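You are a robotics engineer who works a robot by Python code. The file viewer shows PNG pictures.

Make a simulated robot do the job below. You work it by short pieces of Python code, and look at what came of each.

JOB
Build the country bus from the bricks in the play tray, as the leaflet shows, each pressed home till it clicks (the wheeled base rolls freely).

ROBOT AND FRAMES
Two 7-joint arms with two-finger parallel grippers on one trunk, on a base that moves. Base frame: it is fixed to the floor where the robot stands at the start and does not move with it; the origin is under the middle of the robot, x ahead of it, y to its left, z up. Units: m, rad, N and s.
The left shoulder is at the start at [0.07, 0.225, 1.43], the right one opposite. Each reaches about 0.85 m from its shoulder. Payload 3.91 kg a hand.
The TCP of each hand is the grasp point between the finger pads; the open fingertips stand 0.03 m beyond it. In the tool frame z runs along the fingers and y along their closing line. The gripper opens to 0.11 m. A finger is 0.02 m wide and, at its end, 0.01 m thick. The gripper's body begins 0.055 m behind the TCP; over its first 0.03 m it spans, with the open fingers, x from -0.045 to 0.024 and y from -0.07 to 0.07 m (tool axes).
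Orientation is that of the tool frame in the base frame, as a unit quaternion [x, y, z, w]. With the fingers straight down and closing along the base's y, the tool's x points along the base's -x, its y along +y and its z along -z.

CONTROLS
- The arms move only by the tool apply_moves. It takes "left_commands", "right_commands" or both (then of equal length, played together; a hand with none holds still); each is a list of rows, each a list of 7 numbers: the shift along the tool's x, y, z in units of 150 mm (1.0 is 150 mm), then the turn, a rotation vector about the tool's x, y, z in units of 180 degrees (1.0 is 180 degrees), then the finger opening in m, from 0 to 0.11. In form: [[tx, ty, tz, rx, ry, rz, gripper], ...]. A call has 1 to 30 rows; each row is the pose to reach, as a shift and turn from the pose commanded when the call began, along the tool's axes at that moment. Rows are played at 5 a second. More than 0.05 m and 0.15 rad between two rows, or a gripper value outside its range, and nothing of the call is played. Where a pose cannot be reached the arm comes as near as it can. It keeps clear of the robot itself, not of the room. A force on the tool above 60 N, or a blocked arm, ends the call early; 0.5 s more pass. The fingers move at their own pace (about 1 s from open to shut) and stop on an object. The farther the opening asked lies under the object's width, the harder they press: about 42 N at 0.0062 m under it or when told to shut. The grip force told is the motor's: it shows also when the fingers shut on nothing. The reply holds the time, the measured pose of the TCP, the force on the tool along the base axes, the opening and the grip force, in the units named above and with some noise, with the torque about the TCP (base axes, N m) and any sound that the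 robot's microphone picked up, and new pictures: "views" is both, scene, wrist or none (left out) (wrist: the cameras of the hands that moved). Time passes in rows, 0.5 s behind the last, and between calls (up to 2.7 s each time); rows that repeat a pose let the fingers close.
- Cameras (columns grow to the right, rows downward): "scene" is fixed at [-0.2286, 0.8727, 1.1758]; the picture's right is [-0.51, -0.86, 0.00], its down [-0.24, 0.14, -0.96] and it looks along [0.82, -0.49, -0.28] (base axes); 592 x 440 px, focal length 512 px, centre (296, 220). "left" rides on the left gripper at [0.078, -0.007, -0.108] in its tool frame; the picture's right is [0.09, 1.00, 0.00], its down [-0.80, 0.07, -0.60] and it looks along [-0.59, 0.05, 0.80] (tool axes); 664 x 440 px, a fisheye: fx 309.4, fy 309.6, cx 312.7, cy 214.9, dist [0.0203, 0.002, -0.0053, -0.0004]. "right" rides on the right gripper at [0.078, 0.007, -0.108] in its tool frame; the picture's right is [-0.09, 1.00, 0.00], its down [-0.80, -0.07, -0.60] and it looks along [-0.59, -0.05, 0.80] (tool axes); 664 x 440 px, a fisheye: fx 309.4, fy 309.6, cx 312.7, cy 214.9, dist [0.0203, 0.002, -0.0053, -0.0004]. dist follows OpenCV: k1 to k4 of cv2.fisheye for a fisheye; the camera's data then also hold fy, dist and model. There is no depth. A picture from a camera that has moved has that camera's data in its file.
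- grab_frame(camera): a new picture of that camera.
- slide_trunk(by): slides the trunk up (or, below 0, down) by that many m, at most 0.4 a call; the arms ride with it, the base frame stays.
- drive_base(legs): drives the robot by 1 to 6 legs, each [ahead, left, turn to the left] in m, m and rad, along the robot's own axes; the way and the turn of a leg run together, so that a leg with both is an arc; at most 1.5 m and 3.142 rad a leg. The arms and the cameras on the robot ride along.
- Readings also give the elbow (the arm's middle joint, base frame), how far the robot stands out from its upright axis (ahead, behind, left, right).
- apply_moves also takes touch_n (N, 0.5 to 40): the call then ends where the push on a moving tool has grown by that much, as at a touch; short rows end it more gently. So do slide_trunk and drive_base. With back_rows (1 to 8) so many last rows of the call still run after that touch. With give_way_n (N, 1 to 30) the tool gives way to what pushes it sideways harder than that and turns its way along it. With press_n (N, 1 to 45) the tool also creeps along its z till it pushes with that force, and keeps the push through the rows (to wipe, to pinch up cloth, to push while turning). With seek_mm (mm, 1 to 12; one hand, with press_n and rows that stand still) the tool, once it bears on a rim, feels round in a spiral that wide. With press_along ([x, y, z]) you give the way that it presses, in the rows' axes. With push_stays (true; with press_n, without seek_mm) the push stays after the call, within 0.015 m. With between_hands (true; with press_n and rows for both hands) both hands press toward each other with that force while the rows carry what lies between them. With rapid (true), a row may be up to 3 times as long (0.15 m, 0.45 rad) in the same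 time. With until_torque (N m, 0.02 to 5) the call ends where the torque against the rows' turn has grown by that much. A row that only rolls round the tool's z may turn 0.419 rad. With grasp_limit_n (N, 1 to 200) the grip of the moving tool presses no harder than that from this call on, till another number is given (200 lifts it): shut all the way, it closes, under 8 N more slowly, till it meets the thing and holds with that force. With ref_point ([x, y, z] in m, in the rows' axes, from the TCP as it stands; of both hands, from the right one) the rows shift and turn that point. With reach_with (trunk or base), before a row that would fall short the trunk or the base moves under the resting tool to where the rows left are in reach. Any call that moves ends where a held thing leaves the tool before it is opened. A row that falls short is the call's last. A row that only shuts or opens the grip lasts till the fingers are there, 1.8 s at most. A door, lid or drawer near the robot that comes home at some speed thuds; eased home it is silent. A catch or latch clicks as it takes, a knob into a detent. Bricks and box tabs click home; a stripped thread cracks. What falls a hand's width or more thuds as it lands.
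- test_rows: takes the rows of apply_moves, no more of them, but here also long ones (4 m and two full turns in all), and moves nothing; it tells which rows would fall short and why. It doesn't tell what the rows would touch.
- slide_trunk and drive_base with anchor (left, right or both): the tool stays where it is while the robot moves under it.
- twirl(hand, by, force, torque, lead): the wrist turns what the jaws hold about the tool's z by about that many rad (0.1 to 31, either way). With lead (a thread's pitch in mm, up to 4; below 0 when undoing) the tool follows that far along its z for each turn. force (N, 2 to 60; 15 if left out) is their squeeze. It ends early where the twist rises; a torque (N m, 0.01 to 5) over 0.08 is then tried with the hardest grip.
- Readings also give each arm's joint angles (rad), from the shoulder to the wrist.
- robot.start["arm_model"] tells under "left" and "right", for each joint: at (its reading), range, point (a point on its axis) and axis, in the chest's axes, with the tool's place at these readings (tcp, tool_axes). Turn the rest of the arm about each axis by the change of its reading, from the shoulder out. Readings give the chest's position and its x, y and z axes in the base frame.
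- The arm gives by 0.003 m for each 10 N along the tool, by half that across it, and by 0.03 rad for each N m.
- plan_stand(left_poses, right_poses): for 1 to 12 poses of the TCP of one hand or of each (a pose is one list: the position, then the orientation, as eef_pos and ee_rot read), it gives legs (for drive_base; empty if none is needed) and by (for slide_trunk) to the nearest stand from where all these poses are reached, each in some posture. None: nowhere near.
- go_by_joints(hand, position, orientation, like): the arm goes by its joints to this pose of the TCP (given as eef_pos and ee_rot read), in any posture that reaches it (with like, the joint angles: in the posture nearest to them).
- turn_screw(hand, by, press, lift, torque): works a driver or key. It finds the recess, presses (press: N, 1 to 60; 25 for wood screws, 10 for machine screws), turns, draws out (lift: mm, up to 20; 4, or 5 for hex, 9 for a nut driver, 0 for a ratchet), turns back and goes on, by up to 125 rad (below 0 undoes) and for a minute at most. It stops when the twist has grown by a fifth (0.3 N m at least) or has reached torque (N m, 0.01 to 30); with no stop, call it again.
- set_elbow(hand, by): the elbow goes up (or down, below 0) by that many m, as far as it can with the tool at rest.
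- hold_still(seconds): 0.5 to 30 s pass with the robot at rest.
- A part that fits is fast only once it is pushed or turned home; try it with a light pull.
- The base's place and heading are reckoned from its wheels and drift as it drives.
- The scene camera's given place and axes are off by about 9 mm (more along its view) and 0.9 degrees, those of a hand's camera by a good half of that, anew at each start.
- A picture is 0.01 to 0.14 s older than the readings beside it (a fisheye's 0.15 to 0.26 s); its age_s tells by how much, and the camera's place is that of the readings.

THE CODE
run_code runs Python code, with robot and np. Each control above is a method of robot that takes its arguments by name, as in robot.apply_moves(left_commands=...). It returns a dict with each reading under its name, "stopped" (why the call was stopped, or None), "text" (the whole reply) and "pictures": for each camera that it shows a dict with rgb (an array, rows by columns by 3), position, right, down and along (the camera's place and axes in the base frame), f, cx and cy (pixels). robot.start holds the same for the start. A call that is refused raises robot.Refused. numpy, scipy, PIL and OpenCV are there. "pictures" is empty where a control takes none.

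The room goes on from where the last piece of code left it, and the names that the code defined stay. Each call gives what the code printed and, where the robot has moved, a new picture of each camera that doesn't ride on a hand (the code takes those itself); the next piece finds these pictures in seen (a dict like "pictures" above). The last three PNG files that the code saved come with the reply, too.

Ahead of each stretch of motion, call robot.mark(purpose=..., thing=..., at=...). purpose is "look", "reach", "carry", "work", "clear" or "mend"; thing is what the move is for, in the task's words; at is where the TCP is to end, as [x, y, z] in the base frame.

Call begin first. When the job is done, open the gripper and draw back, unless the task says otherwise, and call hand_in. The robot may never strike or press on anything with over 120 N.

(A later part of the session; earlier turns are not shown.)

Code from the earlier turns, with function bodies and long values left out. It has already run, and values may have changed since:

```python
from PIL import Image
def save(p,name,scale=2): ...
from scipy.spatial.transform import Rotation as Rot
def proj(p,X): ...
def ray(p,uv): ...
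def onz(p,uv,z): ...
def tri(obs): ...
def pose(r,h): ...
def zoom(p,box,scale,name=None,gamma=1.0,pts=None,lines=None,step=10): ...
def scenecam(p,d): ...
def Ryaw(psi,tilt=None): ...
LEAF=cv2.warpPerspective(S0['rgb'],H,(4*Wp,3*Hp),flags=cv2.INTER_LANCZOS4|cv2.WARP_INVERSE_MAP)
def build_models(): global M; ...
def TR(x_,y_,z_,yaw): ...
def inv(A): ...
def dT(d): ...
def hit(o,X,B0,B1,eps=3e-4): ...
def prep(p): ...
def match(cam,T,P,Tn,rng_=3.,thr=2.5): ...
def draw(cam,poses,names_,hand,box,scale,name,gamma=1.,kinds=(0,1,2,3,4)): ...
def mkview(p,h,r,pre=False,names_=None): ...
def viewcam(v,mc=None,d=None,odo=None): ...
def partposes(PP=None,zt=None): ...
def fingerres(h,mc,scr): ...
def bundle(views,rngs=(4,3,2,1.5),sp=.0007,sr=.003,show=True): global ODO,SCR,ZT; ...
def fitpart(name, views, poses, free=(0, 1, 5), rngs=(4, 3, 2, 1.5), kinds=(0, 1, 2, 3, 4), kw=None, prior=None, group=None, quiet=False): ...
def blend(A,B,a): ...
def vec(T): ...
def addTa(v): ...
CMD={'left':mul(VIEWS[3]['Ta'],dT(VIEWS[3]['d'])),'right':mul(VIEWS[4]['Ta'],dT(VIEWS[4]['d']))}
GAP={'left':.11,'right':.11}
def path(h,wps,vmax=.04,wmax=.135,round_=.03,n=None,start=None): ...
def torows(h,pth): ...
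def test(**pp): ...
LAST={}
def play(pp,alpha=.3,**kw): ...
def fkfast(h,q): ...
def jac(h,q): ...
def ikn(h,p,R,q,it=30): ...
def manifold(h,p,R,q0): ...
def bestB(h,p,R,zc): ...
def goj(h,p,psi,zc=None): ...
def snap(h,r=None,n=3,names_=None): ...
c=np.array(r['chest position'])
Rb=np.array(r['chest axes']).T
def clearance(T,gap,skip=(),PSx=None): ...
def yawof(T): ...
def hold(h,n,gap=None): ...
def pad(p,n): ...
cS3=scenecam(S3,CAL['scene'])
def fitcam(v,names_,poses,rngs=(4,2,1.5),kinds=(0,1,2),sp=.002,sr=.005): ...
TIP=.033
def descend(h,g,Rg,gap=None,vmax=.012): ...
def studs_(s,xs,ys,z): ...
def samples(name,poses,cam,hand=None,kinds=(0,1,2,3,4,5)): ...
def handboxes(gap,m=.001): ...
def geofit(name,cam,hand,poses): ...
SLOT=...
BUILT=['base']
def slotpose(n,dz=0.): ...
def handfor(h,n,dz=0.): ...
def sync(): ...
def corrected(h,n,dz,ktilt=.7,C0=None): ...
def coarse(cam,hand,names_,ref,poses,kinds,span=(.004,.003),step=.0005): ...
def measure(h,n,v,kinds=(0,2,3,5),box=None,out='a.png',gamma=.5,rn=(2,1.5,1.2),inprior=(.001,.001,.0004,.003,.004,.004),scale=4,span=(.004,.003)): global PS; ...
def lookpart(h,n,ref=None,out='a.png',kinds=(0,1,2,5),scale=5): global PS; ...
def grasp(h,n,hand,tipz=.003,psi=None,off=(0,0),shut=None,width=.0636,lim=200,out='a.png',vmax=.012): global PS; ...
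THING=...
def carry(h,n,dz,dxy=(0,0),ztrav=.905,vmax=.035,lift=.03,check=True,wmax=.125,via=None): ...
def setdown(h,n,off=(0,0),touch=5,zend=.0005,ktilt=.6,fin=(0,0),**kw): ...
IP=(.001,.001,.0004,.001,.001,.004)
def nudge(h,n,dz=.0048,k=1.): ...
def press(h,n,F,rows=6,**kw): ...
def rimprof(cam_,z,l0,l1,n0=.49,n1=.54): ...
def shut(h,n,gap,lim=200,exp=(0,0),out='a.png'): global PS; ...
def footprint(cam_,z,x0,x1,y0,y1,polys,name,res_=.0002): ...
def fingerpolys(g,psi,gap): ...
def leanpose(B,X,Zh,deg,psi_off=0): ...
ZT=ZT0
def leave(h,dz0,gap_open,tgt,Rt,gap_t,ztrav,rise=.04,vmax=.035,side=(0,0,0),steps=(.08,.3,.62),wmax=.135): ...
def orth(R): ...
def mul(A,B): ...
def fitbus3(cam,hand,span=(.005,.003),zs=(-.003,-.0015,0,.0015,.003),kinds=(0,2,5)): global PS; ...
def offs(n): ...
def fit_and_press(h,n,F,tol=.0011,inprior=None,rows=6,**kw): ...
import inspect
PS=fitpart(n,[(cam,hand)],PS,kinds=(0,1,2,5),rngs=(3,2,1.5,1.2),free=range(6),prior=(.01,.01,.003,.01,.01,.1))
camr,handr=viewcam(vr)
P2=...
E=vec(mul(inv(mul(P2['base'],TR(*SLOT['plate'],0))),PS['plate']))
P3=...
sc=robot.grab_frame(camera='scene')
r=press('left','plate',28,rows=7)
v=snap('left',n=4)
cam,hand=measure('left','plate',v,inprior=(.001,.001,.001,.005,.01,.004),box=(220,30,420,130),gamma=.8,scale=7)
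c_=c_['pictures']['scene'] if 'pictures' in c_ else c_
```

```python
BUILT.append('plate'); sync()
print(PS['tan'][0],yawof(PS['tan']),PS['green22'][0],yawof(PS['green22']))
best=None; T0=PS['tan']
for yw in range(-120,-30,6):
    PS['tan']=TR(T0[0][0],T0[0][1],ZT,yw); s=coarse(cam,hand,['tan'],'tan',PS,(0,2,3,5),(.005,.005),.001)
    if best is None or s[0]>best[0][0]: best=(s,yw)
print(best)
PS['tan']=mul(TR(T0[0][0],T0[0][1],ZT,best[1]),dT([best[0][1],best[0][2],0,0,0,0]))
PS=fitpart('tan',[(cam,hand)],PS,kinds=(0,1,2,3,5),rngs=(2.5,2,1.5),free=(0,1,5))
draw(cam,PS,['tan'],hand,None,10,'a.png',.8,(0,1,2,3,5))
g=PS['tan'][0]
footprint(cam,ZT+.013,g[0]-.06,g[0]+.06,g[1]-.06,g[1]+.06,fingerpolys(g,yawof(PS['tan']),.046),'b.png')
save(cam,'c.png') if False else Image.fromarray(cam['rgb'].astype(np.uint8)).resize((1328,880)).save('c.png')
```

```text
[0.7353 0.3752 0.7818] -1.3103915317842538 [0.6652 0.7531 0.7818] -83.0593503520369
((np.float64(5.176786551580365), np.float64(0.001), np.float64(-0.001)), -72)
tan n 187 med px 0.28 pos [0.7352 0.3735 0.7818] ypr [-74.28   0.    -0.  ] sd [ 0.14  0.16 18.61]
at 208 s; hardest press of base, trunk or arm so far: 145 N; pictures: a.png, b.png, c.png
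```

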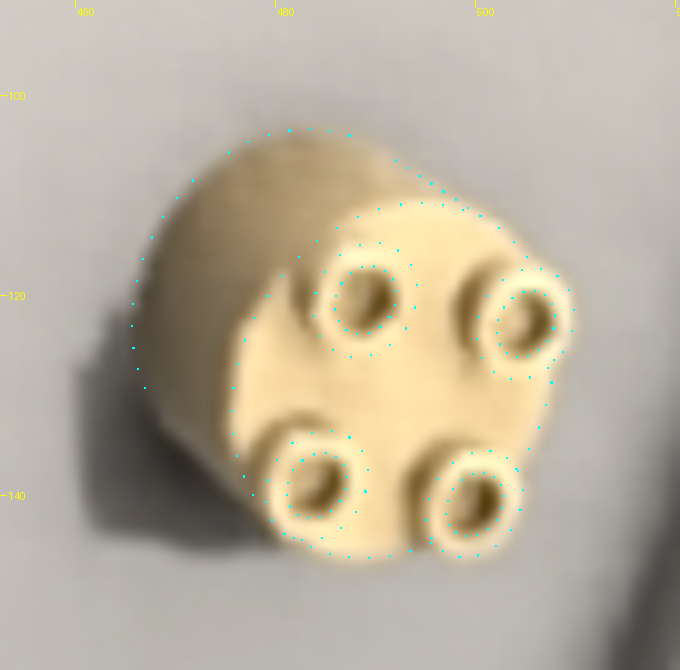

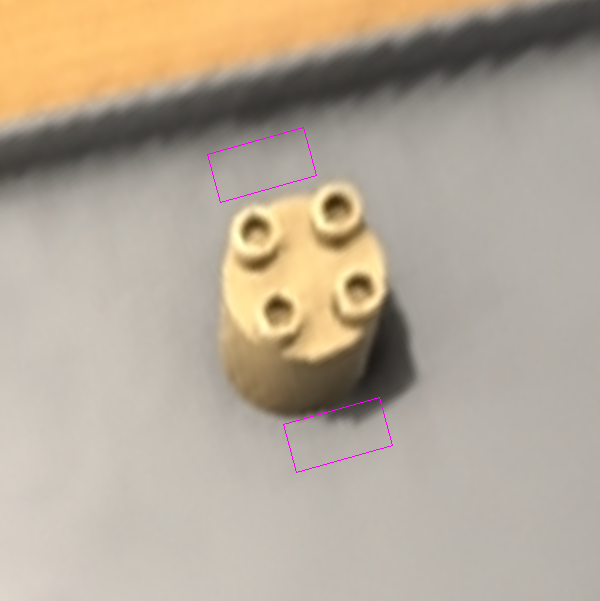

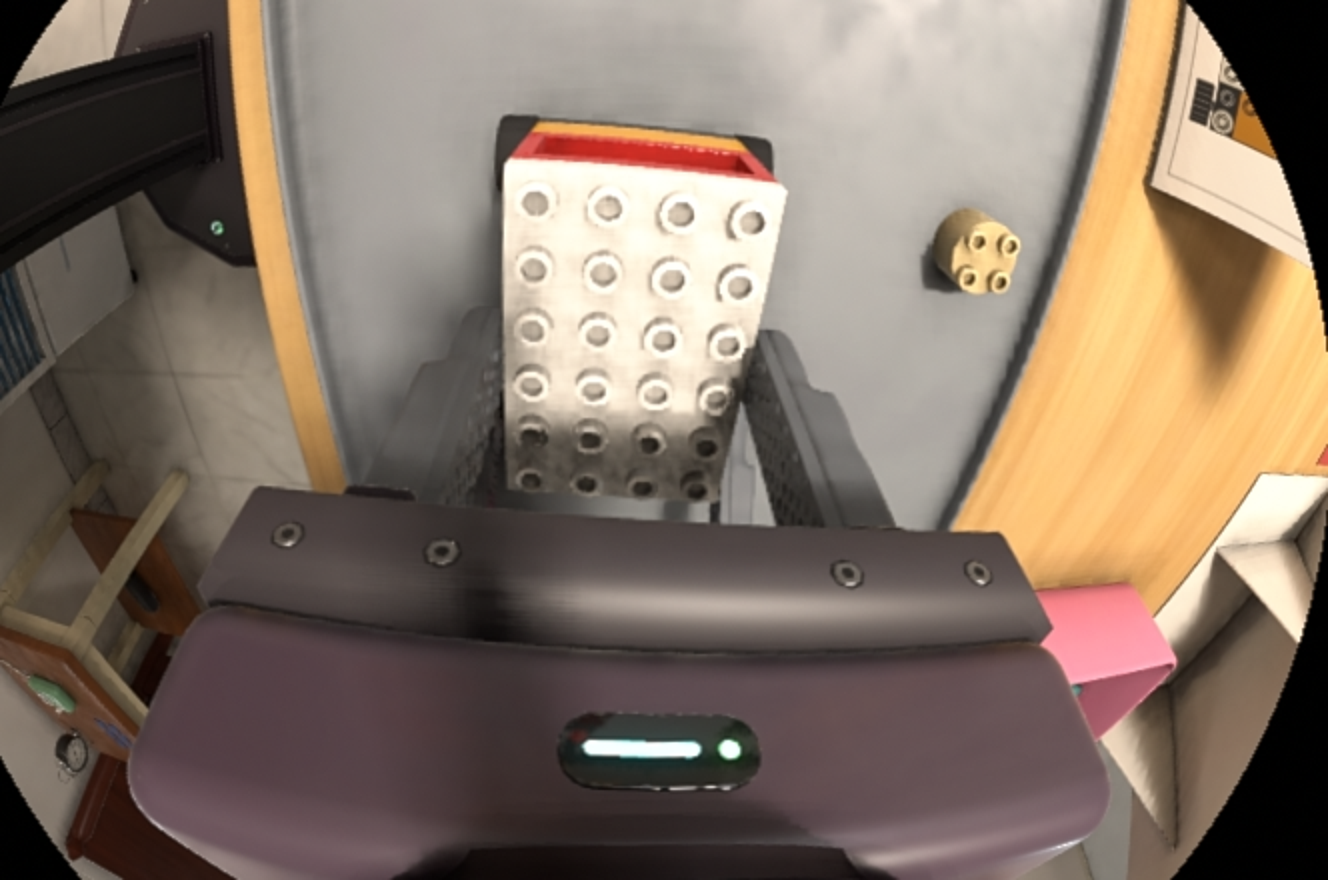

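```python
for n_ in ('green22','tan'):
    g=PS[n_][0]+[0,0,TIP+.007]; Rg=Ryaw(yawof(PS[n_]))
    p=[(CMD['left'][0]+[0,0,.05],CMD['left'][1],.05),(g+[0,0,.08],Rg,.046),(g+[0,0,.03],Rg,.046),(g,Rg,.046)]
    t=test(left=p)
    q=Rot.from_matrix(Rg).as_quat()
    print(n_,robot.plan_stand(left_poses=[list(g)+list(q)])['text'])
print(LAST['r']['text'])
```

```text
every row is in reach
green22 legs: [[0.15, 0.0, 0.0]]
by: 0.0
left hand would fall short: row 3, 4 (row 3: joint 3 at its end (1 is at the shoulder); short by 0.046 m and 0.0 rad; the last pose is in reach with the trunk moved by -0.15 m; with reach_with the robot looks for a place from which the rows are in reach)
tan legs: [[0.075, -0.075, 0.0]]
by: -0.1
time: 207.4
left_eef_pos: [0.5974, 0.3265, 0.9039]
left_ee_rot: [0.633, 0.774, 0.002, 0.002]
left_ft_force: [-2.0, 3.8, 28.3]
left_mean force: [-1.39, 2.47, 20.39]
left_torque: [0.09, 0.1, 0.0]
left_finger_gap: 0.0625
left_gripper_force: 42.2
left_joint angles: [1.534, 0.066, -1.941, 1.269, -1.206, 0.082, 1.222]
left_elbow: [0.4432, 0.5398, 1.2611]
right_eef_pos: [0.6122, 0.2468, 0.8235]
right_ee_rot: [0.722, -0.592, -0.276, -0.228]
right_ft_force: [1.2, -1.7, -3.9]
right_mean force: [1.99, -0.92, -2.86]
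right_torque: [0.05, -0.57, -0.57]
right_finger_gap: 0.0895
right_gripper_force: 24.7
right_joint angles: [1.08, 0.71, -1.695, 1.354, -0.644, 0.351, 0.627]
right_elbow: [0.4816, -0.0974, 1.1635]
left joints allow a turn about the tool's z of: [4.712, -1.92]
trunk travel left (down, up): [-0.775, 0.165]
robot x, y, heading: [0.1225, 0.2448, 0.198]
stands out: [0.538, 0.268, 0.3, 0.478]
chest position: [0.1094, 0.2412, 1.2826]
chest axes: [[0.98, 0.1985, 0.0127], [-0.1985, 0.9801, 0.0008], [-0.0123, -0.0033, 0.9999]]
heard: click
hardest press of base, trunk or arm so far: 145 N
stops so far: 1
at 208 s; hardest press of base, trunk or arm so far: 145 N; pictures: scene
```

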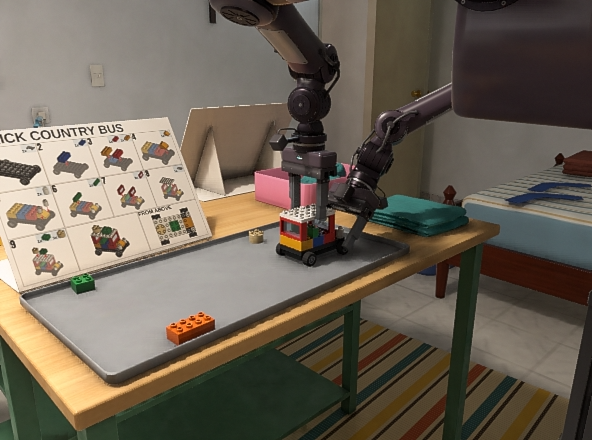

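```python
import types
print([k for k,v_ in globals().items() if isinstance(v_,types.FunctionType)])
am=robot.start['arm_model']
for hh in ('left','right'):
    print(hh, {k:(v_ if k!='joints' else None) for k,v_ in am[hh].items()} if isinstance(am[hh],dict) else am[hh])
    if isinstance(am[hh],dict) and 'joints' in am[hh]:
        for j in am[hh]['joints']: print(j)
```

```text
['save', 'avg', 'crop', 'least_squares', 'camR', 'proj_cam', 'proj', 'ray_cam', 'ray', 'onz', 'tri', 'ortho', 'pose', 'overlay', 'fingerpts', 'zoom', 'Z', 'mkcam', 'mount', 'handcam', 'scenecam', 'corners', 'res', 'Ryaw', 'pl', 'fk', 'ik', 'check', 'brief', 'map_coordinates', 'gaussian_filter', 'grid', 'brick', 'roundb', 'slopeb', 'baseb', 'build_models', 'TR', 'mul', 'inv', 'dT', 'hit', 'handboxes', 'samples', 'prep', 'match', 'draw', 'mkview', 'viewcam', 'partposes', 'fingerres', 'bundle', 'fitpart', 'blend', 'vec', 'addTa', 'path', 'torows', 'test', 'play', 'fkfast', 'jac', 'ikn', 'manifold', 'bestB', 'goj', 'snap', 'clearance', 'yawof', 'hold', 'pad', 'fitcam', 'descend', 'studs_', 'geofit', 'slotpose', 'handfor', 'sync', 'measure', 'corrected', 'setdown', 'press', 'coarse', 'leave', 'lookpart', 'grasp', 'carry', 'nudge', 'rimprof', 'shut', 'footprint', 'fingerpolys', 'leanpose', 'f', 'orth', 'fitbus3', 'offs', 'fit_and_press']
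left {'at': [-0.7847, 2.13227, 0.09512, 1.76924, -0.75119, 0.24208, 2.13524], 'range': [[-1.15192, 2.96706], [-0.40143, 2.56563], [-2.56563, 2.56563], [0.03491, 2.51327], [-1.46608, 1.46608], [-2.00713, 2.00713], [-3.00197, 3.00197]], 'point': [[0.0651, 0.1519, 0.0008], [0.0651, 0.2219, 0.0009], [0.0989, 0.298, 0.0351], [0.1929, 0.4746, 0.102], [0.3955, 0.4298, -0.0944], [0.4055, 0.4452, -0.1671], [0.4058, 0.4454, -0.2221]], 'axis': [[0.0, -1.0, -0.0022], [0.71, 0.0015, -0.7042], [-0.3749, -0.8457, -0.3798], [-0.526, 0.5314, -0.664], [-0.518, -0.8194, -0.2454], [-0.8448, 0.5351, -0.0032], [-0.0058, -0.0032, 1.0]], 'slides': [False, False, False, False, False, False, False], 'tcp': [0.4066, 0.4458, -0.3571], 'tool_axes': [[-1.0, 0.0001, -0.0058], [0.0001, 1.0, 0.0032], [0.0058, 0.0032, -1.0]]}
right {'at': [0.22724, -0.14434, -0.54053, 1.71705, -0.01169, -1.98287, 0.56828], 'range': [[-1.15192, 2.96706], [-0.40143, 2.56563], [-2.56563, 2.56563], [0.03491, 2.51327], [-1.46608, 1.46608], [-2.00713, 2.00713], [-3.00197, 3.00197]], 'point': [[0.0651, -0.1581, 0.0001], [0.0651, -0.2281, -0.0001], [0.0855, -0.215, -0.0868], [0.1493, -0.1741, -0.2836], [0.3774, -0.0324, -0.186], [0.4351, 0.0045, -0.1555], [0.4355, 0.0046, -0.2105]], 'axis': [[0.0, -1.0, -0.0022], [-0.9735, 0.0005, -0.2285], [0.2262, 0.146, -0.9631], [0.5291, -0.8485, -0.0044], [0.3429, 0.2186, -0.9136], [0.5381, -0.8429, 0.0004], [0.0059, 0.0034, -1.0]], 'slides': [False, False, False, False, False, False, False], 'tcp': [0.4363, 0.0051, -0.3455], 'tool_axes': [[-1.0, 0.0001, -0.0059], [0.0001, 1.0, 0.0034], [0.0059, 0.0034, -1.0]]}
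at 208 s; hardest press of base, trunk or arm so far: 145 N; pictures: none, as the robot has not moved
```

```python
r0=LAST['r']; print(c,Rb)
cpos=np.array([0.1135,0.2413,1.2812])
def marg(h,p,R,zc,q0):
    cc=cpos.copy(); cc[2]=zc
    o=manifold(h,Rb.T@(np.array(p)-cc),Rb.T@R,np.array(q0,float))
    if len(o)==0: return None
    o=o[(o[:,0]>.5)&(o[:,2]<-.5)]
    if not len(o): return 'none high'
    b=o[np.argmax(o[:,10])]; return np.round(b[:7],2).tolist(), np.round(Rb@b[7:10]+cc,2).tolist(), round(b[10],2)
qL=[1.534,0.066,-1.941,1.269,-1.206,0.082,1.222]; qR=[1.08,0.71,-1.695,1.354,-0.644,0.351,0.627]
for zc in (1.28,1.25,1.22,1.19,1.16,1.13):
    print('zc',zc)
    for n_ in ('green22','tan'):
        g=PS[n_][0]+[0,0,TIP+.007]
        print('  L',n_,marg('left',g,Ryaw(yawof(PS[n_])),zc,qL))
    g=PS['tan'][0]+[0,0,TIP+.007]
    print('  R tan',marg('right',g,Ryaw(106),zc,qR))
    g=slotpose('green22')[0]+[0,0,.04+.03]
    print('  L top',marg('left',g,Ryaw(-78),zc,qL))
    g=slotpose('tan')[0]+[0,0,.04+.045]
    print('  L top tan',marg('left',g,Ryaw(-78),zc,qL))
    print('  R hold',marg('right',CMD['right'][0],CMD['right'][1],zc,qR))
```

```text
[0.1128 0.2425 1.2635] [[ 0.9801 -0.1985 -0.0098]
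 [ 0.1985  0.9801 -0.0014]
 [ 0.0099 -0.0006  1.    ]]
zc 1.28
  L green22 ([1.19, 0.25, -2.93, 0.12, -0.23, 1.09, 0.98], [0.38, 0.59, 1.16], np.float64(-0.37))
  L tan None
  R tan None
  L top ([1.77, -0.02, -2.13, 1.35, -1.06, 0.33, 1.4], [0.43, 0.51, 1.34], np.float64(0.39))
  L top tan ([1.84, 0.13, -2.16, 1.49, -1.04, 0.32, 1.38], [0.41, 0.55, 1.36], np.float64(0.41))
  R hold ([1.11, 0.69, -1.73, 1.34, -0.63, 0.37, 0.64], [0.47, -0.1, 1.17], np.float64(0.84))
zc 1.25
  L green22 ([1.29, 0.24, -2.74, 0.19, -0.63, 1.01, 0.59], [0.39, 0.59, 1.16], np.float64(-0.18))
  L tan ([1.3, -0.37, -3.05, 0.23, -0.39, 1.06, 1.64], [0.41, 0.42, 1.16], np.float64(-0.48))
  R tan ([1.24, -0.37, -3.26, 0.13, -0.0, 1.14, 1.88], [0.46, 0.19, 1.14], np.float64(-0.7))
  L top ([1.85, -0.0, -2.12, 1.39, -1.08, 0.38, 1.42], [0.42, 0.51, 1.33], np.float64(0.39))
  L top tan ([1.92, 0.13, -2.15, 1.53, -1.06, 0.38, 1.4], [0.41, 0.55, 1.35], np.float64(0.41))
  R hold ([1.17, 0.74, -1.74, 1.43, -0.65, 0.36, 0.7], [0.47, -0.11, 1.16], np.float64(0.82))
zc 1.22
  L green22 ([1.37, 0.26, -2.63, 0.25, -0.85, 0.94, 0.4], [0.4, 0.59, 1.15], np.float64(-0.06))
  L tan ([1.4, -0.37, -2.87, 0.32, -0.64, 1.0, 1.41], [0.42, 0.41, 1.16], np.float64(-0.3))
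  R tan ([1.38, -0.4, -2.98, 0.29, -0.49, 1.06, 1.42], [0.46, 0.2, 1.15], np.float64(-0.41))
  L top ([1.94, -0.01, -2.13, 1.42, -1.06, 0.45, 1.45], [0.41, 0.51, 1.32], np.float64(0.4))
  L top tan ([2.01, 0.13, -2.17, 1.55, -1.04, 0.45, 1.42], [0.4, 0.55, 1.34], np.float64(0.4))
  R hold ([1.24, 0.78, -1.75, 1.51, -0.67, 0.36, 0.75], [0.47, -0.12, 1.15], np.float64(0.8))
zc 1.19
  L green22 ([1.44, 0.28, -2.54, 0.29, -1.0, 0.88, 0.27], [0.4, 0.6, 1.14], np.float64(0.02))
  L tan ([1.47, -0.36, -2.74, 0.36, -0.81, 0.96, 1.26], [0.43, 0.42, 1.15], np.float64(-0.18))
  R tan ([1.47, -0.4, -2.85, 0.35, -0.68, 1.03, 1.25], [0.46, 0.2, 1.15], np.float64(-0.28))
  L top ([2.02, -0.01, -2.15, 1.45, -1.04, 0.53, 1.47], [0.4, 0.51, 1.32], np.float64(0.39))
  L top tan ([2.08, 0.13, -2.16, 1.57, -1.06, 0.52, 1.42], [0.39, 0.55, 1.33], np.float64(0.41))
  R hold ([1.31, 0.81, -1.76, 1.58, -0.69, 0.36, 0.8], [0.47, -0.13, 1.13], np.float64(0.78))
zc 1.16
  L green22 ([1.49, 0.29, -2.48, 0.29, -1.13, 0.84, 0.15], [0.4, 0.6, 1.13], np.float64(0.09))
  L tan ([1.54, -0.35, -2.65, 0.38, -0.95, 0.94, 1.14], [0.43, 0.42, 1.14], np.float64(-0.08))
  R tan ([1.54, -0.39, -2.75, 0.39, -0.82, 1.01, 1.14], [0.47, 0.2, 1.14], np.float64(-0.19))
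  L top ([2.09, -0.0, -2.14, 1.46, -1.06, 0.59, 1.47], [0.4, 0.51, 1.31], np.float64(0.4))
  L top tan ([2.15, 0.13, -2.16, 1.57, -1.07, 0.58, 1.42], [0.38, 0.55, 1.32], np.float64(0.39))
  R hold ([1.41, 0.84, -1.81, 1.64, -0.69, 0.38, 0.87], [0.47, -0.13, 1.12], np.float64(0.76))
zc 1.13
  L green22 ([1.55, 0.29, -2.44, 0.3, -1.23, 0.82, 0.08], [0.4, 0.6, 1.11], np.float64(0.13))
  L tan ([1.6, -0.34, -2.58, 0.41, -1.04, 0.93, 1.07], [0.43, 0.42, 1.13], np.float64(-0.02))
  R tan ([1.61, -0.38, -2.69, 0.41, -0.92, 1.01, 1.06], [0.47, 0.2, 1.13], np.float64(-0.12))
  L top ([2.16, -0.0, -2.14, 1.46, -1.07, 0.66, 1.46], [0.38, 0.5, 1.29], np.float64(0.39))
  L top tan ([2.23, 0.12, -2.18, 1.57, -1.06, 0.67, 1.43], [0.37, 0.54, 1.31], np.float64(0.39))
  R hold ([1.48, 0.86, -1.82, 1.69, -0.72, 0.4, 0.91], [0.47, -0.14, 1.11], np.float64(0.75))
at 208 s; hardest press of base, trunk or arm so far: 145 N; pictures: none, as the robot has not moved
```

```python
def Rlean(psi,deg):  # deg>0: fingers point toward the camera side (+x of tool), camera rises
    return Ryaw(psi)@Rot.from_rotvec([0,np.radians(deg),0]).as_matrix()
print(np.round(Rlean(-168,20),2))
for zc in (1.28,1.25):
  for deg in (15,20,25,30):
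    print('zc',zc,'deg',deg)
    for n_,psi in (('tan',-164),('green22',-173),('green22',-83)):
        R_=Rlean(psi,deg); g=PS[n_][0]+[0,0,.009]-R_[:,2]*TIP
        print('  ',n_,psi,marg('left',g,R_,zc,qL))
    for n_,psi in (('tan',-168),('green22',-168),('green22',-78)):
        R_=Rlean(psi,deg); g=slotpose(n_)[0]+[0,0,.009+.03]-R_[:,2]*TIP
        print('   top',n_,psi,marg('left',g,R_,zc,qL))
```

```text
[[ 0.92  0.21  0.33]
 [ 0.2  -0.98  0.07]
 [ 0.34  0.   -0.94]]
zc 1.28 deg 15
   tan -164 ([0.91, -0.07, -0.83, 0.6, -0.81, -0.98, -1.61], [0.38, 0.49, 1.11], np.float64(0.33))
   green22 -173 ([1.28, 0.63, -1.89, 0.71, -0.81, 0.17, -1.42], [0.34, 0.68, 1.21], np.float64(0.66))
   green22 -83 ([1.24, 0.13, -2.9, 0.21, -0.69, 0.84, 0.72], [0.4, 0.56, 1.17], np.float64(-0.33))
   top tan -168 ([1.8, 0.19, -2.12, 1.7, -1.03, -0.08, -0.07], [0.41, 0.57, 1.34], np.float64(0.44))
   top green22 -168 ([1.81, 0.03, -2.12, 1.59, -1.03, -0.02, -0.0], [0.42, 0.52, 1.35], np.float64(0.43))
   top green22 -78 ([1.71, -0.29, -2.16, 1.03, -1.36, 0.37, 1.29], [0.43, 0.43, 1.31], np.float64(0.11))
zc 1.28 deg 20
   tan -164 ([0.92, 0.0, -1.05, 0.73, -0.84, -0.89, -1.41], [0.38, 0.51, 1.11], np.float64(0.41))
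   green22 -173 ([1.24, 0.73, -1.81, 0.87, -0.73, 0.06, -1.43], [0.31, 0.7, 1.2], np.float64(0.74))
   green22 -83 ([1.22, 0.09, -2.96, 0.21, -0.73, 0.8, 0.75], [0.4, 0.55, 1.17], np.float64(-0.39))
   top tan -168 ([1.81, 0.18, -2.14, 1.76, -1.01, -0.2, -0.01], [0.41, 0.57, 1.35], np.float64(0.43))
   top green22 -168 ([1.79, 0.03, -2.11, 1.65, -1.04, -0.15, 0.04], [0.42, 0.52, 1.34], np.float64(0.43))
   top green22 -78 ([1.66, -0.39, -2.2, 0.88, -1.45, 0.39, 1.22], [0.42, 0.4, 1.3], np.float64(0.01))
zc 1.28 deg 25
   tan -164 ([0.91, 0.07, -1.17, 0.86, -0.77, -0.88, -1.33], [0.37, 0.52, 1.11], np.float64(0.47))
   green22 -173 ([1.17, 0.82, -1.71, 0.98, -0.64, -0.03, -1.47], [0.29, 0.71, 1.2], np.float64(0.83))
   green22 -83 ([1.21, 0.05, -3.06, 0.21, -0.73, 0.79, 0.83], [0.4, 0.54, 1.16], np.float64(-0.49))
   top tan -168 ([1.8, 0.18, -2.14, 1.81, -1.03, -0.32, 0.03], [0.41, 0.57, 1.34], np.float64(0.43))
   top green22 -168 ([1.8, 0.02, -2.13, 1.7, -1.03, -0.26, 0.1], [0.42, 0.52, 1.34], np.float64(0.42))
   top green22 -78 ([1.58, -0.52, -2.26, 0.65, -1.57, 0.39, 1.09], [0.41, 0.36, 1.27], np.float64(-0.12))
zc 1.28 deg 30
   tan -164 ([0.9, 0.12, -1.26, 0.96, -0.67, -0.9, -1.31], [0.37, 0.54, 1.1], np.float64(0.53))
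   green22 -173 ([1.09, 0.89, -1.63, 1.07, -0.54, -0.1, -1.51], [0.27, 0.72, 1.19], np.float64(0.93))
   green22 -83 ([1.19, 0.01, -3.2, 0.22, -0.71, 0.81, 0.94], [0.4, 0.53, 1.15], np.float64(-0.63))
   top tan -168 ([1.78, 0.17, -2.14, 1.85, -1.04, -0.45, 0.08], [0.41, 0.56, 1.34], np.float64(0.42))
   top green22 -168 ([1.79, 0.0, -2.13, 1.74, -1.06, -0.38, 0.16], [0.43, 0.51, 1.34], np.float64(0.41))
   top green22 -78 ([1.58, -0.73, -2.77, 0.58, -1.45, 0.86, 1.14], [0.39, 0.32, 1.27], np.float64(-0.32))
zc 1.25 deg 15
   tan -164 ([1.0, -0.04, -0.93, 0.63, -1.01, -0.92, -1.38], [0.39, 0.49, 1.1], np.float64(0.36))
   green22 -173 ([1.37, 0.68, -1.94, 0.82, -0.84, 0.17, -1.38], [0.33, 0.69, 1.2], np.float64(0.63))
   green22 -83 ([1.31, 0.15, -2.68, 0.23, -0.93, 0.7, 0.46], [0.4, 0.56, 1.16], np.float64(-0.11))
   top tan -168 ([1.9, 0.19, -2.12, 1.74, -1.03, -0.01, -0.03], [0.4, 0.57, 1.34], np.float64(0.43))
   top green22 -168 ([1.9, 0.03, -2.12, 1.63, -1.02, 0.05, 0.03], [0.42, 0.52, 1.34], np.float64(0.43))
   top green22 -78 ([1.8, -0.28, -2.17, 1.09, -1.35, 0.45, 1.31], [0.43, 0.43, 1.31], np.float64(0.12))
zc 1.25 deg 20
   tan -164 ([1.02, 0.03, -1.14, 0.78, -1.0, -0.82, -1.2], [0.39, 0.52, 1.1], np.float64(0.43))
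   green22 -173 ([1.33, 0.78, -1.86, 0.96, -0.76, 0.06, -1.39], [0.31, 0.71, 1.2], np.float64(0.71))
   green22 -83 ([1.29, 0.11, -2.71, 0.23, -0.97, 0.65, 0.48], [0.41, 0.55, 1.16], np.float64(-0.14))
   top tan -168 ([1.91, 0.19, -2.14, 1.81, -1.02, -0.12, 0.02], [0.4, 0.57, 1.34], np.float64(0.43))
   top green22 -168 ([1.89, 0.04, -2.11, 1.69, -1.04, -0.08, 0.08], [0.42, 0.52, 1.34], np.float64(0.43))
   top green22 -78 ([1.76, -0.39, -2.21, 0.95, -1.45, 0.47, 1.24], [0.42, 0.4, 1.29], np.float64(0.01))
zc 1.25 deg 25
   tan -164 ([0.99, 0.09, -1.21, 0.92, -0.91, -0.86, -1.17], [0.38, 0.53, 1.09], np.float64(0.5))
   green22 -173 ([1.26, 0.87, -1.76, 1.07, -0.68, -0.04, -1.43], [0.28, 0.72, 1.19], np.float64(0.79))
   green22 -83 ([1.28, 0.07, -2.79, 0.24, -0.97, 0.62, 0.55], [0.41, 0.54, 1.15], np.float64(-0.22))
   top tan -168 ([1.89, 0.18, -2.13, 1.86, -1.04, -0.25, 0.07], [0.4, 0.57, 1.34], np.float64(0.43))
   top green22 -168 ([1.9, 0.02, -2.13, 1.74, -1.04, -0.18, 0.14], [0.42, 0.52, 1.34], np.float64(0.42))
   top green22 -78 ([1.7, -0.51, -2.28, 0.76, -1.56, 0.5, 1.13], [0.41, 0.37, 1.27], np.float64(-0.11))
zc 1.25 deg 30
   tan -164 ([0.94, 0.15, -1.24, 1.03, -0.79, -0.93, -1.21], [0.37, 0.55, 1.08], np.float64(0.55))
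   green22 -173 ([1.18, 0.94, -1.68, 1.16, -0.58, -0.1, -1.47], [0.26, 0.73, 1.18], np.float64(0.88))
   green22 -83 ([1.26, 0.03, -2.92, 0.25, -0.96, 0.64, 0.65], [0.41, 0.53, 1.15], np.float64(-0.35))
   top tan -168 ([1.88, 0.17, -2.14, 1.9, -1.06, -0.37, 0.12], [0.41, 0.56, 1.34], np.float64(0.41))
   top green22 -168 ([1.89, 0.0, -2.13, 1.78, -1.07, -0.3, 0.19], [0.42, 0.51, 1.34], np.float64(0.4))
   top green22 -78 ([1.6, -0.69, -2.59, 0.51, -1.62, 0.71, 0.99], [0.39, 0.32, 1.24], np.float64(-0.29))
at 208 s; hardest press of base, trunk or arm so far: 145 N; pictures: none, as the robot has not moved
```

```python
for deg in (16,20):
    R_=Rlean(-164,deg); g=PS['tan'][0]+[0,0,.009]-R_[:,2]*TIP
    o=manifold('left',Rb.T@(g-cpos),Rb.T@R_,np.array([1.4,0,-2,.8,-1,0,-.3]))
    o=o[o[:,10]>0]
    print(deg); print(np.round(np.c_[o[::6,:7],o[::6,7:10]@Rb.T+cpos,o[::6,10]],2))
for deg in (15,20):
    R_=Rlean(-258,deg); g=slotpose('green22')[0]+[0,0,.009+.02]-R_[:,2]*TIP
    print(deg,marg('left',g,R_,1.28,[1.6,.2,-2,1.5,-1,0,-1.5]))
# leaflet plane from scene + left pictures
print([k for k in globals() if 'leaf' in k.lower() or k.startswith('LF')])
print(Rot.from_matrix(CMD['left'][1]).as_quat())
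S_=scenecam(c_) if 'scenecam' in globals() else None
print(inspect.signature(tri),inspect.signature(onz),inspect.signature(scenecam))
```

```text
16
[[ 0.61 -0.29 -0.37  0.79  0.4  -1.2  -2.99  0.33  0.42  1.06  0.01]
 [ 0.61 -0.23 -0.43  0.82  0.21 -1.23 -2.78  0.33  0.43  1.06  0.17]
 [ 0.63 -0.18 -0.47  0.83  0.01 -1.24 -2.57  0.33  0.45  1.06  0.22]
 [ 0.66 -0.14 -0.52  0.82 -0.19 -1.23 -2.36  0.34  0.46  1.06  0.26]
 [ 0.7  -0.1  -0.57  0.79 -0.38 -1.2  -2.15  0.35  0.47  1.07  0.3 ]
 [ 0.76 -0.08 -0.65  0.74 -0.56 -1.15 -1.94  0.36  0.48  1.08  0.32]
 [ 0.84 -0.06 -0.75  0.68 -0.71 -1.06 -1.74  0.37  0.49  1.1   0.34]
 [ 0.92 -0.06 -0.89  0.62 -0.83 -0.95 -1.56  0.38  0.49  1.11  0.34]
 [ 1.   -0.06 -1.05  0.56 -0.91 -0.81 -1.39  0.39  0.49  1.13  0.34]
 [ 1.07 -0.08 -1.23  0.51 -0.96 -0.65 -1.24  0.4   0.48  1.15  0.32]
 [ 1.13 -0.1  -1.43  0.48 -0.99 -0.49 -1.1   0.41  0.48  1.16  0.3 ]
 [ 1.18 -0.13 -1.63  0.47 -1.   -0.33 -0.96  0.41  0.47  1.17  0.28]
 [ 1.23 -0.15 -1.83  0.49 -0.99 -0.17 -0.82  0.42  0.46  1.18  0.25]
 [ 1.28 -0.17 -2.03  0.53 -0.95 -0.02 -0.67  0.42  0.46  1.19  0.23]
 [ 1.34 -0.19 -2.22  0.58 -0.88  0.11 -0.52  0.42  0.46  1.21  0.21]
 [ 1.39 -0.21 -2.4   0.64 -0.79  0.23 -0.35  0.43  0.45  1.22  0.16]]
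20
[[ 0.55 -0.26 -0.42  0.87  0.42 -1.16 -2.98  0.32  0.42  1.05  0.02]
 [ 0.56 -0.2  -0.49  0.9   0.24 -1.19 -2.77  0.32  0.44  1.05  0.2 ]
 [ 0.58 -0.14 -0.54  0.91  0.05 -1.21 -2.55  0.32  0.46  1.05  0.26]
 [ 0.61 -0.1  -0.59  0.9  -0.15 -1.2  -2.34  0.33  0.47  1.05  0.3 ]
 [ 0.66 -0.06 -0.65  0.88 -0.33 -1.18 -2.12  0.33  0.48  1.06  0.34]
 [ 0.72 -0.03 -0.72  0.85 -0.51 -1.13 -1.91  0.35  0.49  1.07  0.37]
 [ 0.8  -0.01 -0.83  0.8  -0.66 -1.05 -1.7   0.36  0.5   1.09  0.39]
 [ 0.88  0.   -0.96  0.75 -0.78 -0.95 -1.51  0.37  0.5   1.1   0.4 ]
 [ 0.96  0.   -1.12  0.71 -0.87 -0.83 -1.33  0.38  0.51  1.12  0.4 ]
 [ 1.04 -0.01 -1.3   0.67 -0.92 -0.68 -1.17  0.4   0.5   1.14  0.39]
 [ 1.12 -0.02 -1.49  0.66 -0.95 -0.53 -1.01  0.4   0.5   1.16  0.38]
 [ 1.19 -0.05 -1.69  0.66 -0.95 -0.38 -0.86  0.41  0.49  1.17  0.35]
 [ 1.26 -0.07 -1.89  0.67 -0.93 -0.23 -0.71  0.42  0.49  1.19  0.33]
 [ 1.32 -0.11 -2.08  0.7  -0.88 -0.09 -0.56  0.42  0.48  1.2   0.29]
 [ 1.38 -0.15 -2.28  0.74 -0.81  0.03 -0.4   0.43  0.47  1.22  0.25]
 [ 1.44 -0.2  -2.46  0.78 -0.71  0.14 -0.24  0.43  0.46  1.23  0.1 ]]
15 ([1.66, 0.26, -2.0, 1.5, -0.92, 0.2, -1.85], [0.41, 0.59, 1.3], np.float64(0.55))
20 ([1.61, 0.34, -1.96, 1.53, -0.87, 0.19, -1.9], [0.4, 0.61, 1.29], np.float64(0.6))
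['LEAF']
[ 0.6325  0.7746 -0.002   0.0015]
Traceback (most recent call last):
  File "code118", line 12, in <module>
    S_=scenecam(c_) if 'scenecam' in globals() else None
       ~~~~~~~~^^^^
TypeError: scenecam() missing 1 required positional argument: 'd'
at 208 s; hardest press of base, trunk or arm so far: 145 N; pictures: none, as the robot has not moved
```

```python
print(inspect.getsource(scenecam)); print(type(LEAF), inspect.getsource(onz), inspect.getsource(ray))
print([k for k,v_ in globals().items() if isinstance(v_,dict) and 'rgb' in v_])
zoom(c_,(0,100,240,320),5,'a.png',1.)
```

```text
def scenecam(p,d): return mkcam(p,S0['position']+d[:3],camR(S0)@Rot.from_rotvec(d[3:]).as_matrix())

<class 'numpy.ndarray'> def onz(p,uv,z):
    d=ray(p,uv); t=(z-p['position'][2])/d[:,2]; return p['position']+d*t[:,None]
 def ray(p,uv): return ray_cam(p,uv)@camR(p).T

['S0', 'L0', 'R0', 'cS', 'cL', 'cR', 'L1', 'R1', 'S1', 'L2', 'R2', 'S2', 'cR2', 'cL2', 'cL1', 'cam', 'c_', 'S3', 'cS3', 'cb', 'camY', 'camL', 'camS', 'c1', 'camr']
at 208 s; hardest press of base, trunk or arm so far: 145 N; pictures: a.png
```

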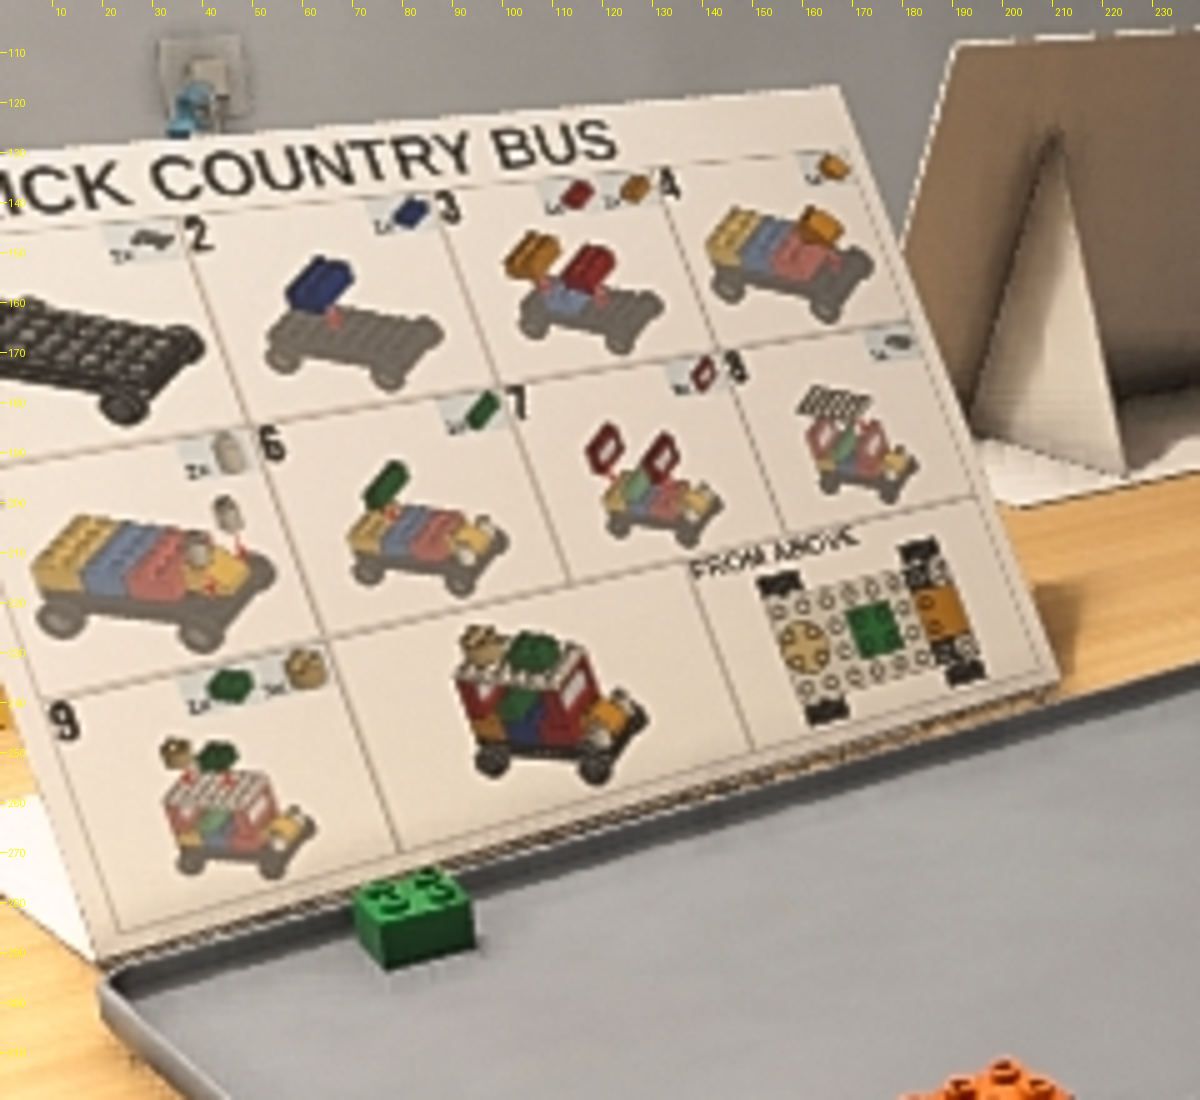

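```python
for nm in ('cS','cS3','camS'):
    cs=globals()[nm]
    print(nm,np.round(cs['position'],4), 'green',np.round(proj(cs,PS['green22'][0][None]+[0,0,.0192]),1),'tan',np.round(proj(cs,PS['tan'][0][None]+[0,0,.0192]),1))
cs=dict(cS3); cs['rgb']=c_['rgb']
A,B=onz(cs,np.array([[20.,292.],[211.,235.5]]),.779); print(A,B)
u=(B-A)/np.linalg.norm(B-A); nrm=np.array([-u[1],u[0],0]); print('n dir',nrm,'angle',np.degrees(np.arctan2(nrm[1],nrm[0])))
d=ray(cs,np.array([[167.,117.]]))[0]; t=((B-cs['position'])@u)/(d@u); Ctop=cs['position']+t*d; print('top',Ctop,'back',(Ctop-B)@nrm,'up',Ctop[2]-B[2])
for n_ in ('green22','tan'): print(n_,'to bottom edge',(B-PS[n_][0])@nrm,'along',(PS[n_][0]-A)@u,'len',np.linalg.norm(B-A))
draw(cs,PS,['green22'],None,(55,260,110,305),16,'a.png',.8,(0,1,2,5)) if False else None
```

```text
cS [-0.2311  0.8656  1.1625] green [[ 77.8 280.2]] tan [[253.9 233.9]]
cS3 [-0.2311  0.8656  1.1625] green [[ 77.8 280.2]] tan [[253.9 233.9]]
camS [0.6448 0.1428 0.9653] green [[-32.9 276.8]] tan [[ -5.6 108.1]]
[0.7175 0.8414 0.779 ] [0.8343 0.435  0.779 ]
n dir [0.9611 0.2763 0.    ] angle 16.040244817329143
top [0.9752 0.4755 1.0411] back 0.1466354625117437 up 0.26209224862799885
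green22 to bottom edge 0.07465227389487132 along 0.07033904836398332 len 0.4228040145236625
tan to bottom edge 0.1122474034080305 along 0.45456766068142307 len 0.4228040145236625
at 208 s; hardest press of base, trunk or arm so far: 145 N; pictures: none, as the robot has not moved
```

```python
def leangrip(n,psi,deg,tipz=.0095):
    R_=Rlean(psi,deg); out=R_[:,2].copy(); out[2]=0; out/=np.linalg.norm(out)
    return PS[n][0]+[0,0,tipz]+out*.005*np.tan(np.radians(deg))-R_[:,2]*TIP, R_
h='left'; n='tan'
g,Rg=leangrip(n,yawof(PS[n])-90,18)
p=leave(h,.00041*LAST['Fz'],.074,g+[0,0,.042],Rg,.048,.945); p+=[p[-1]]
for q in p: print(np.round(q[0],3),round(q[2],3),clearance((q[0],q[1]),q[2]))
t=test(left=p); t2=test(left=[p[len(p)//2],p[-1],(g,Rg,.048)])
```

```text
[0.598 0.328 0.898] 0.045 {'green14': np.float64(10.4), 'win1': np.float64(24.0), 'win2': np.float64(20.8), 'plate': np.float64(0.0)}
[0.598 0.328 0.904] 0.045 {'green14': np.float64(16.2), 'win1': np.float64(24.0), 'win2': np.float64(20.8), 'plate': np.float64(0.0)}
[0.598 0.328 0.904] 0.045 {'green14': np.float64(16.2), 'win1': np.float64(24.0), 'win2': np.float64(20.8), 'plate': np.float64(0.0)}
[0.598 0.328 0.904] 0.074 {'green14': np.float64(18.8), 'win1': np.float64(24.7), 'win2': np.float64(21.5), 'plate': np.float64(5.3)}
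[0.598 0.328 0.907] 0.074 {'green14': np.float64(21.6), 'win2': np.float64(21.9), 'plate': np.float64(5.3)}
[0.598 0.328 0.916] 0.074 {'plate': np.float64(8.7)}
[0.598 0.328 0.929] 0.074 {'plate': np.float64(18.1)}
[0.598 0.328 0.937] 0.074 {}
[0.603 0.33  0.952] 0.073 {}
[0.614 0.334 0.955] 0.071 {}
[0.626 0.338 0.955] 0.068 {}
[0.637 0.341 0.954] 0.066 {}
[0.648 0.345 0.954] 0.064 {}
[0.659 0.349 0.953] 0.062 {}
[0.67  0.352 0.952] 0.059 {}
[0.681 0.356 0.952] 0.057 {}
[0.692 0.36  0.951] 0.055 {}
[0.703 0.363 0.95 ] 0.053 {}
[0.714 0.367 0.946] 0.051 {}
[0.725 0.371 0.932] 0.048 {}
[0.727 0.371 0.899] 0.048 {}
[0.727 0.371 0.873] 0.048 {}
[0.727 0.371 0.865] 0.048 {}
[0.727 0.371 0.865] 0.048 {}
every row is in reach
every row is in reach
at 208 s; hardest press of base, trunk or arm so far: 145 N; pictures: scene
```

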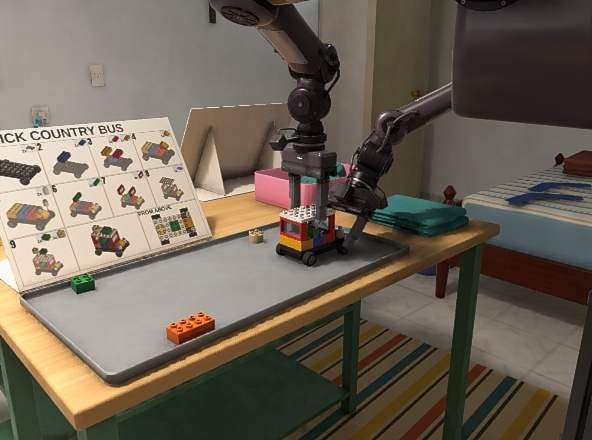

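```python
robot.mark(purpose='reach',thing=THING[n],at=list(g))
r=play({h:p})
v,cam,hand=lookpart(h,n,kinds=(0,1,2,3,5),scale=10)
Image.fromarray(cam['rgb'].astype(np.uint8)).resize((1328,880)).save('b.png')
```

```text
left rows 24 err mm [-1.  -1.3 -0.3] mrad [ 4.9  4.8 -1.4]
t=213.4 stopped=None
 left p=[0.726  0.3698 0.8644] ypr=[-163.6  -17.     5.3] F=[0.6, -0.4, -0.3] gap=0.0486 grip=0.1 q=[1.494, -0.117, -2.243, 0.845, -0.883, 0.075, -0.377]
 right p=[0.6125 0.2471 0.8236] ypr=[98.6  7.7 41.5] F=[-0.1, 0.0, -0.3] gap=0.0895 grip=24.2 q=[1.08, 0.716, -1.695, 1.365, -0.641, 0.349, 0.623]
  | left joints allow a turn about the tool's z of: [2.793, -5.76]
  | chest position: [0.1153, 0.241, 1.2826]
tan n 163 med px 0.25 pos [0.7338 0.3741 0.7818] ypr [-74.39   0.    -0.  ] sd [ 0.1   0.11 12.17]
moved by [-1.4  0.7  0. ] hand-cmd [-0.8 -1.3  0.2]
at 213 s; hardest press of base, trunk or arm so far: 145 N; pictures: scene, a.png, b.png
```

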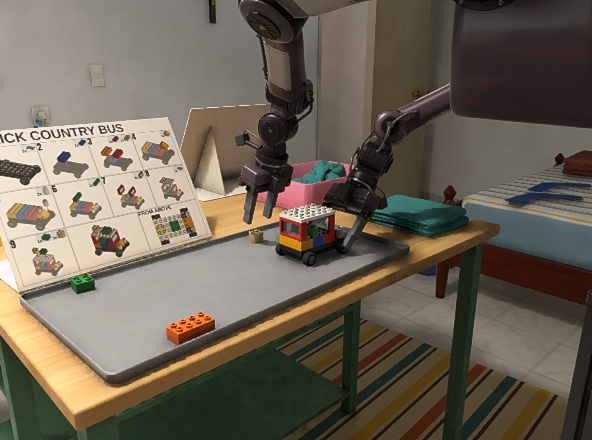

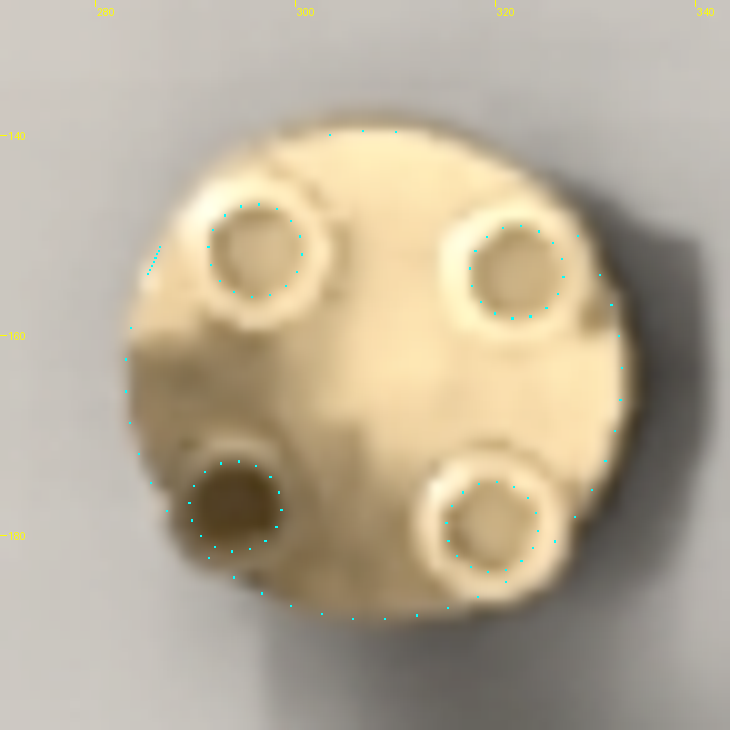

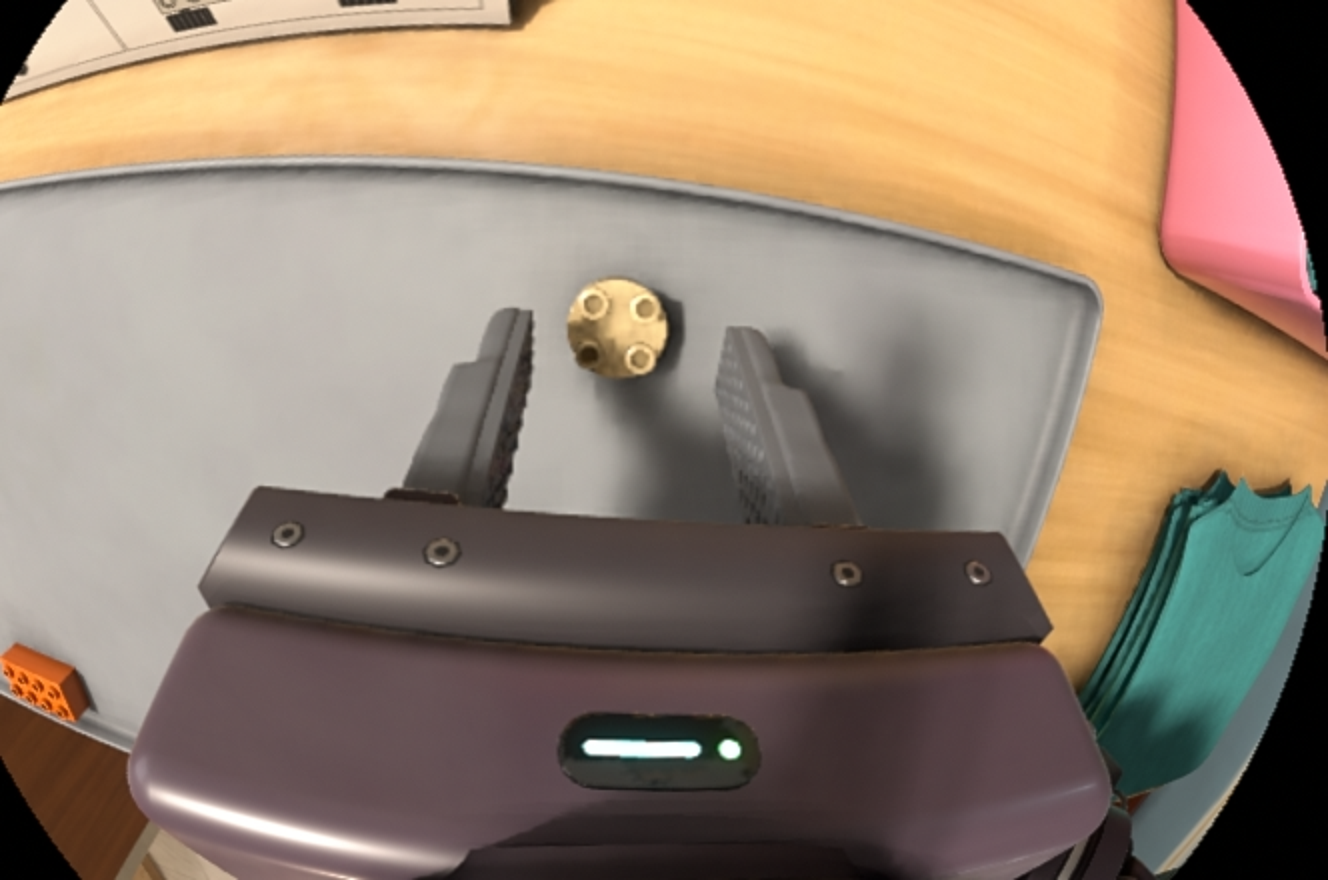

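```python
CMD[h]=blend(CMD[h],hand[0],.7)
g,Rg=leangrip(n,yawof(PS[n])-90,18)
p=descend(h,g,Rg,vmax=.010)+[(g,Rg,GAP[h])]
r=play({h:p})
v=snap(h,n=4); cam,hand=viewcam(v); T0=PS[n]
s,dx,dy=coarse(cam,hand,[n],n,PS,(0,2,5),(.003,.003)); PS[n]=mul(PS[n],dT([dx,dy,0,0,0,0]))
PS=fitpart(n,[(cam,hand)],PS,kinds=(0,1,2,5),rngs=(2,1.5,1.2),free=(0,1,2,5),prior=(.01,.01,.002,1,1,.1))
tip=hand[0][0]+hand[0][1][:,2]*TIP
print('tip in brick frame',np.round(PS[n][1].T@(tip-PS[n][0])*1000,2),'hand',hand[0][0],'moved',np.round((PS[n][0]-T0[0])*1000,1))
draw(cam,PS,[n],hand,(230,100,400,230),6,'a.png',.8,(0,1,2,5))
```

```text
left rows 8 err mm [ 0.   0.1 -0.9] mrad [-0.7 -0.3  1.8]
t=215.1 stopped=None
 left p=[0.7256 0.3719 0.8218] ypr=[-163.5  -17.3    5. ] F=[-0.1, 0.8, -1.4] gap=0.0486 grip=0.1 q=[1.349, -0.129, -2.154, 0.693, -0.876, -0.005, -0.517]
 right p=[0.6124 0.2472 0.8235] ypr=[98.5  7.7 41.7] F=[0.5, -0.2, -1.1] gap=0.0895 grip=24.1 q=[1.084, 0.719, -1.693, 1.372, -0.644, 0.346, 0.627]
  | left joints allow a turn about the tool's z of: [2.793, -5.76]
  | chest position: [0.1145, 0.2409, 1.2816]
tan n 108 med px 0.20 pos [0.7351 0.3747 0.7823] ypr [-74.4   0.   -0. ] sd [ 0.1   0.17  0.7  10.99]
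tip in brick frame [0.1  0.72 8.69] hand [0.7259 0.372  0.8223] moved [1.2 0.5 0.5]
at 215 s; hardest press of base, trunk or arm so far: 145 N; pictures: scene, a.png
```

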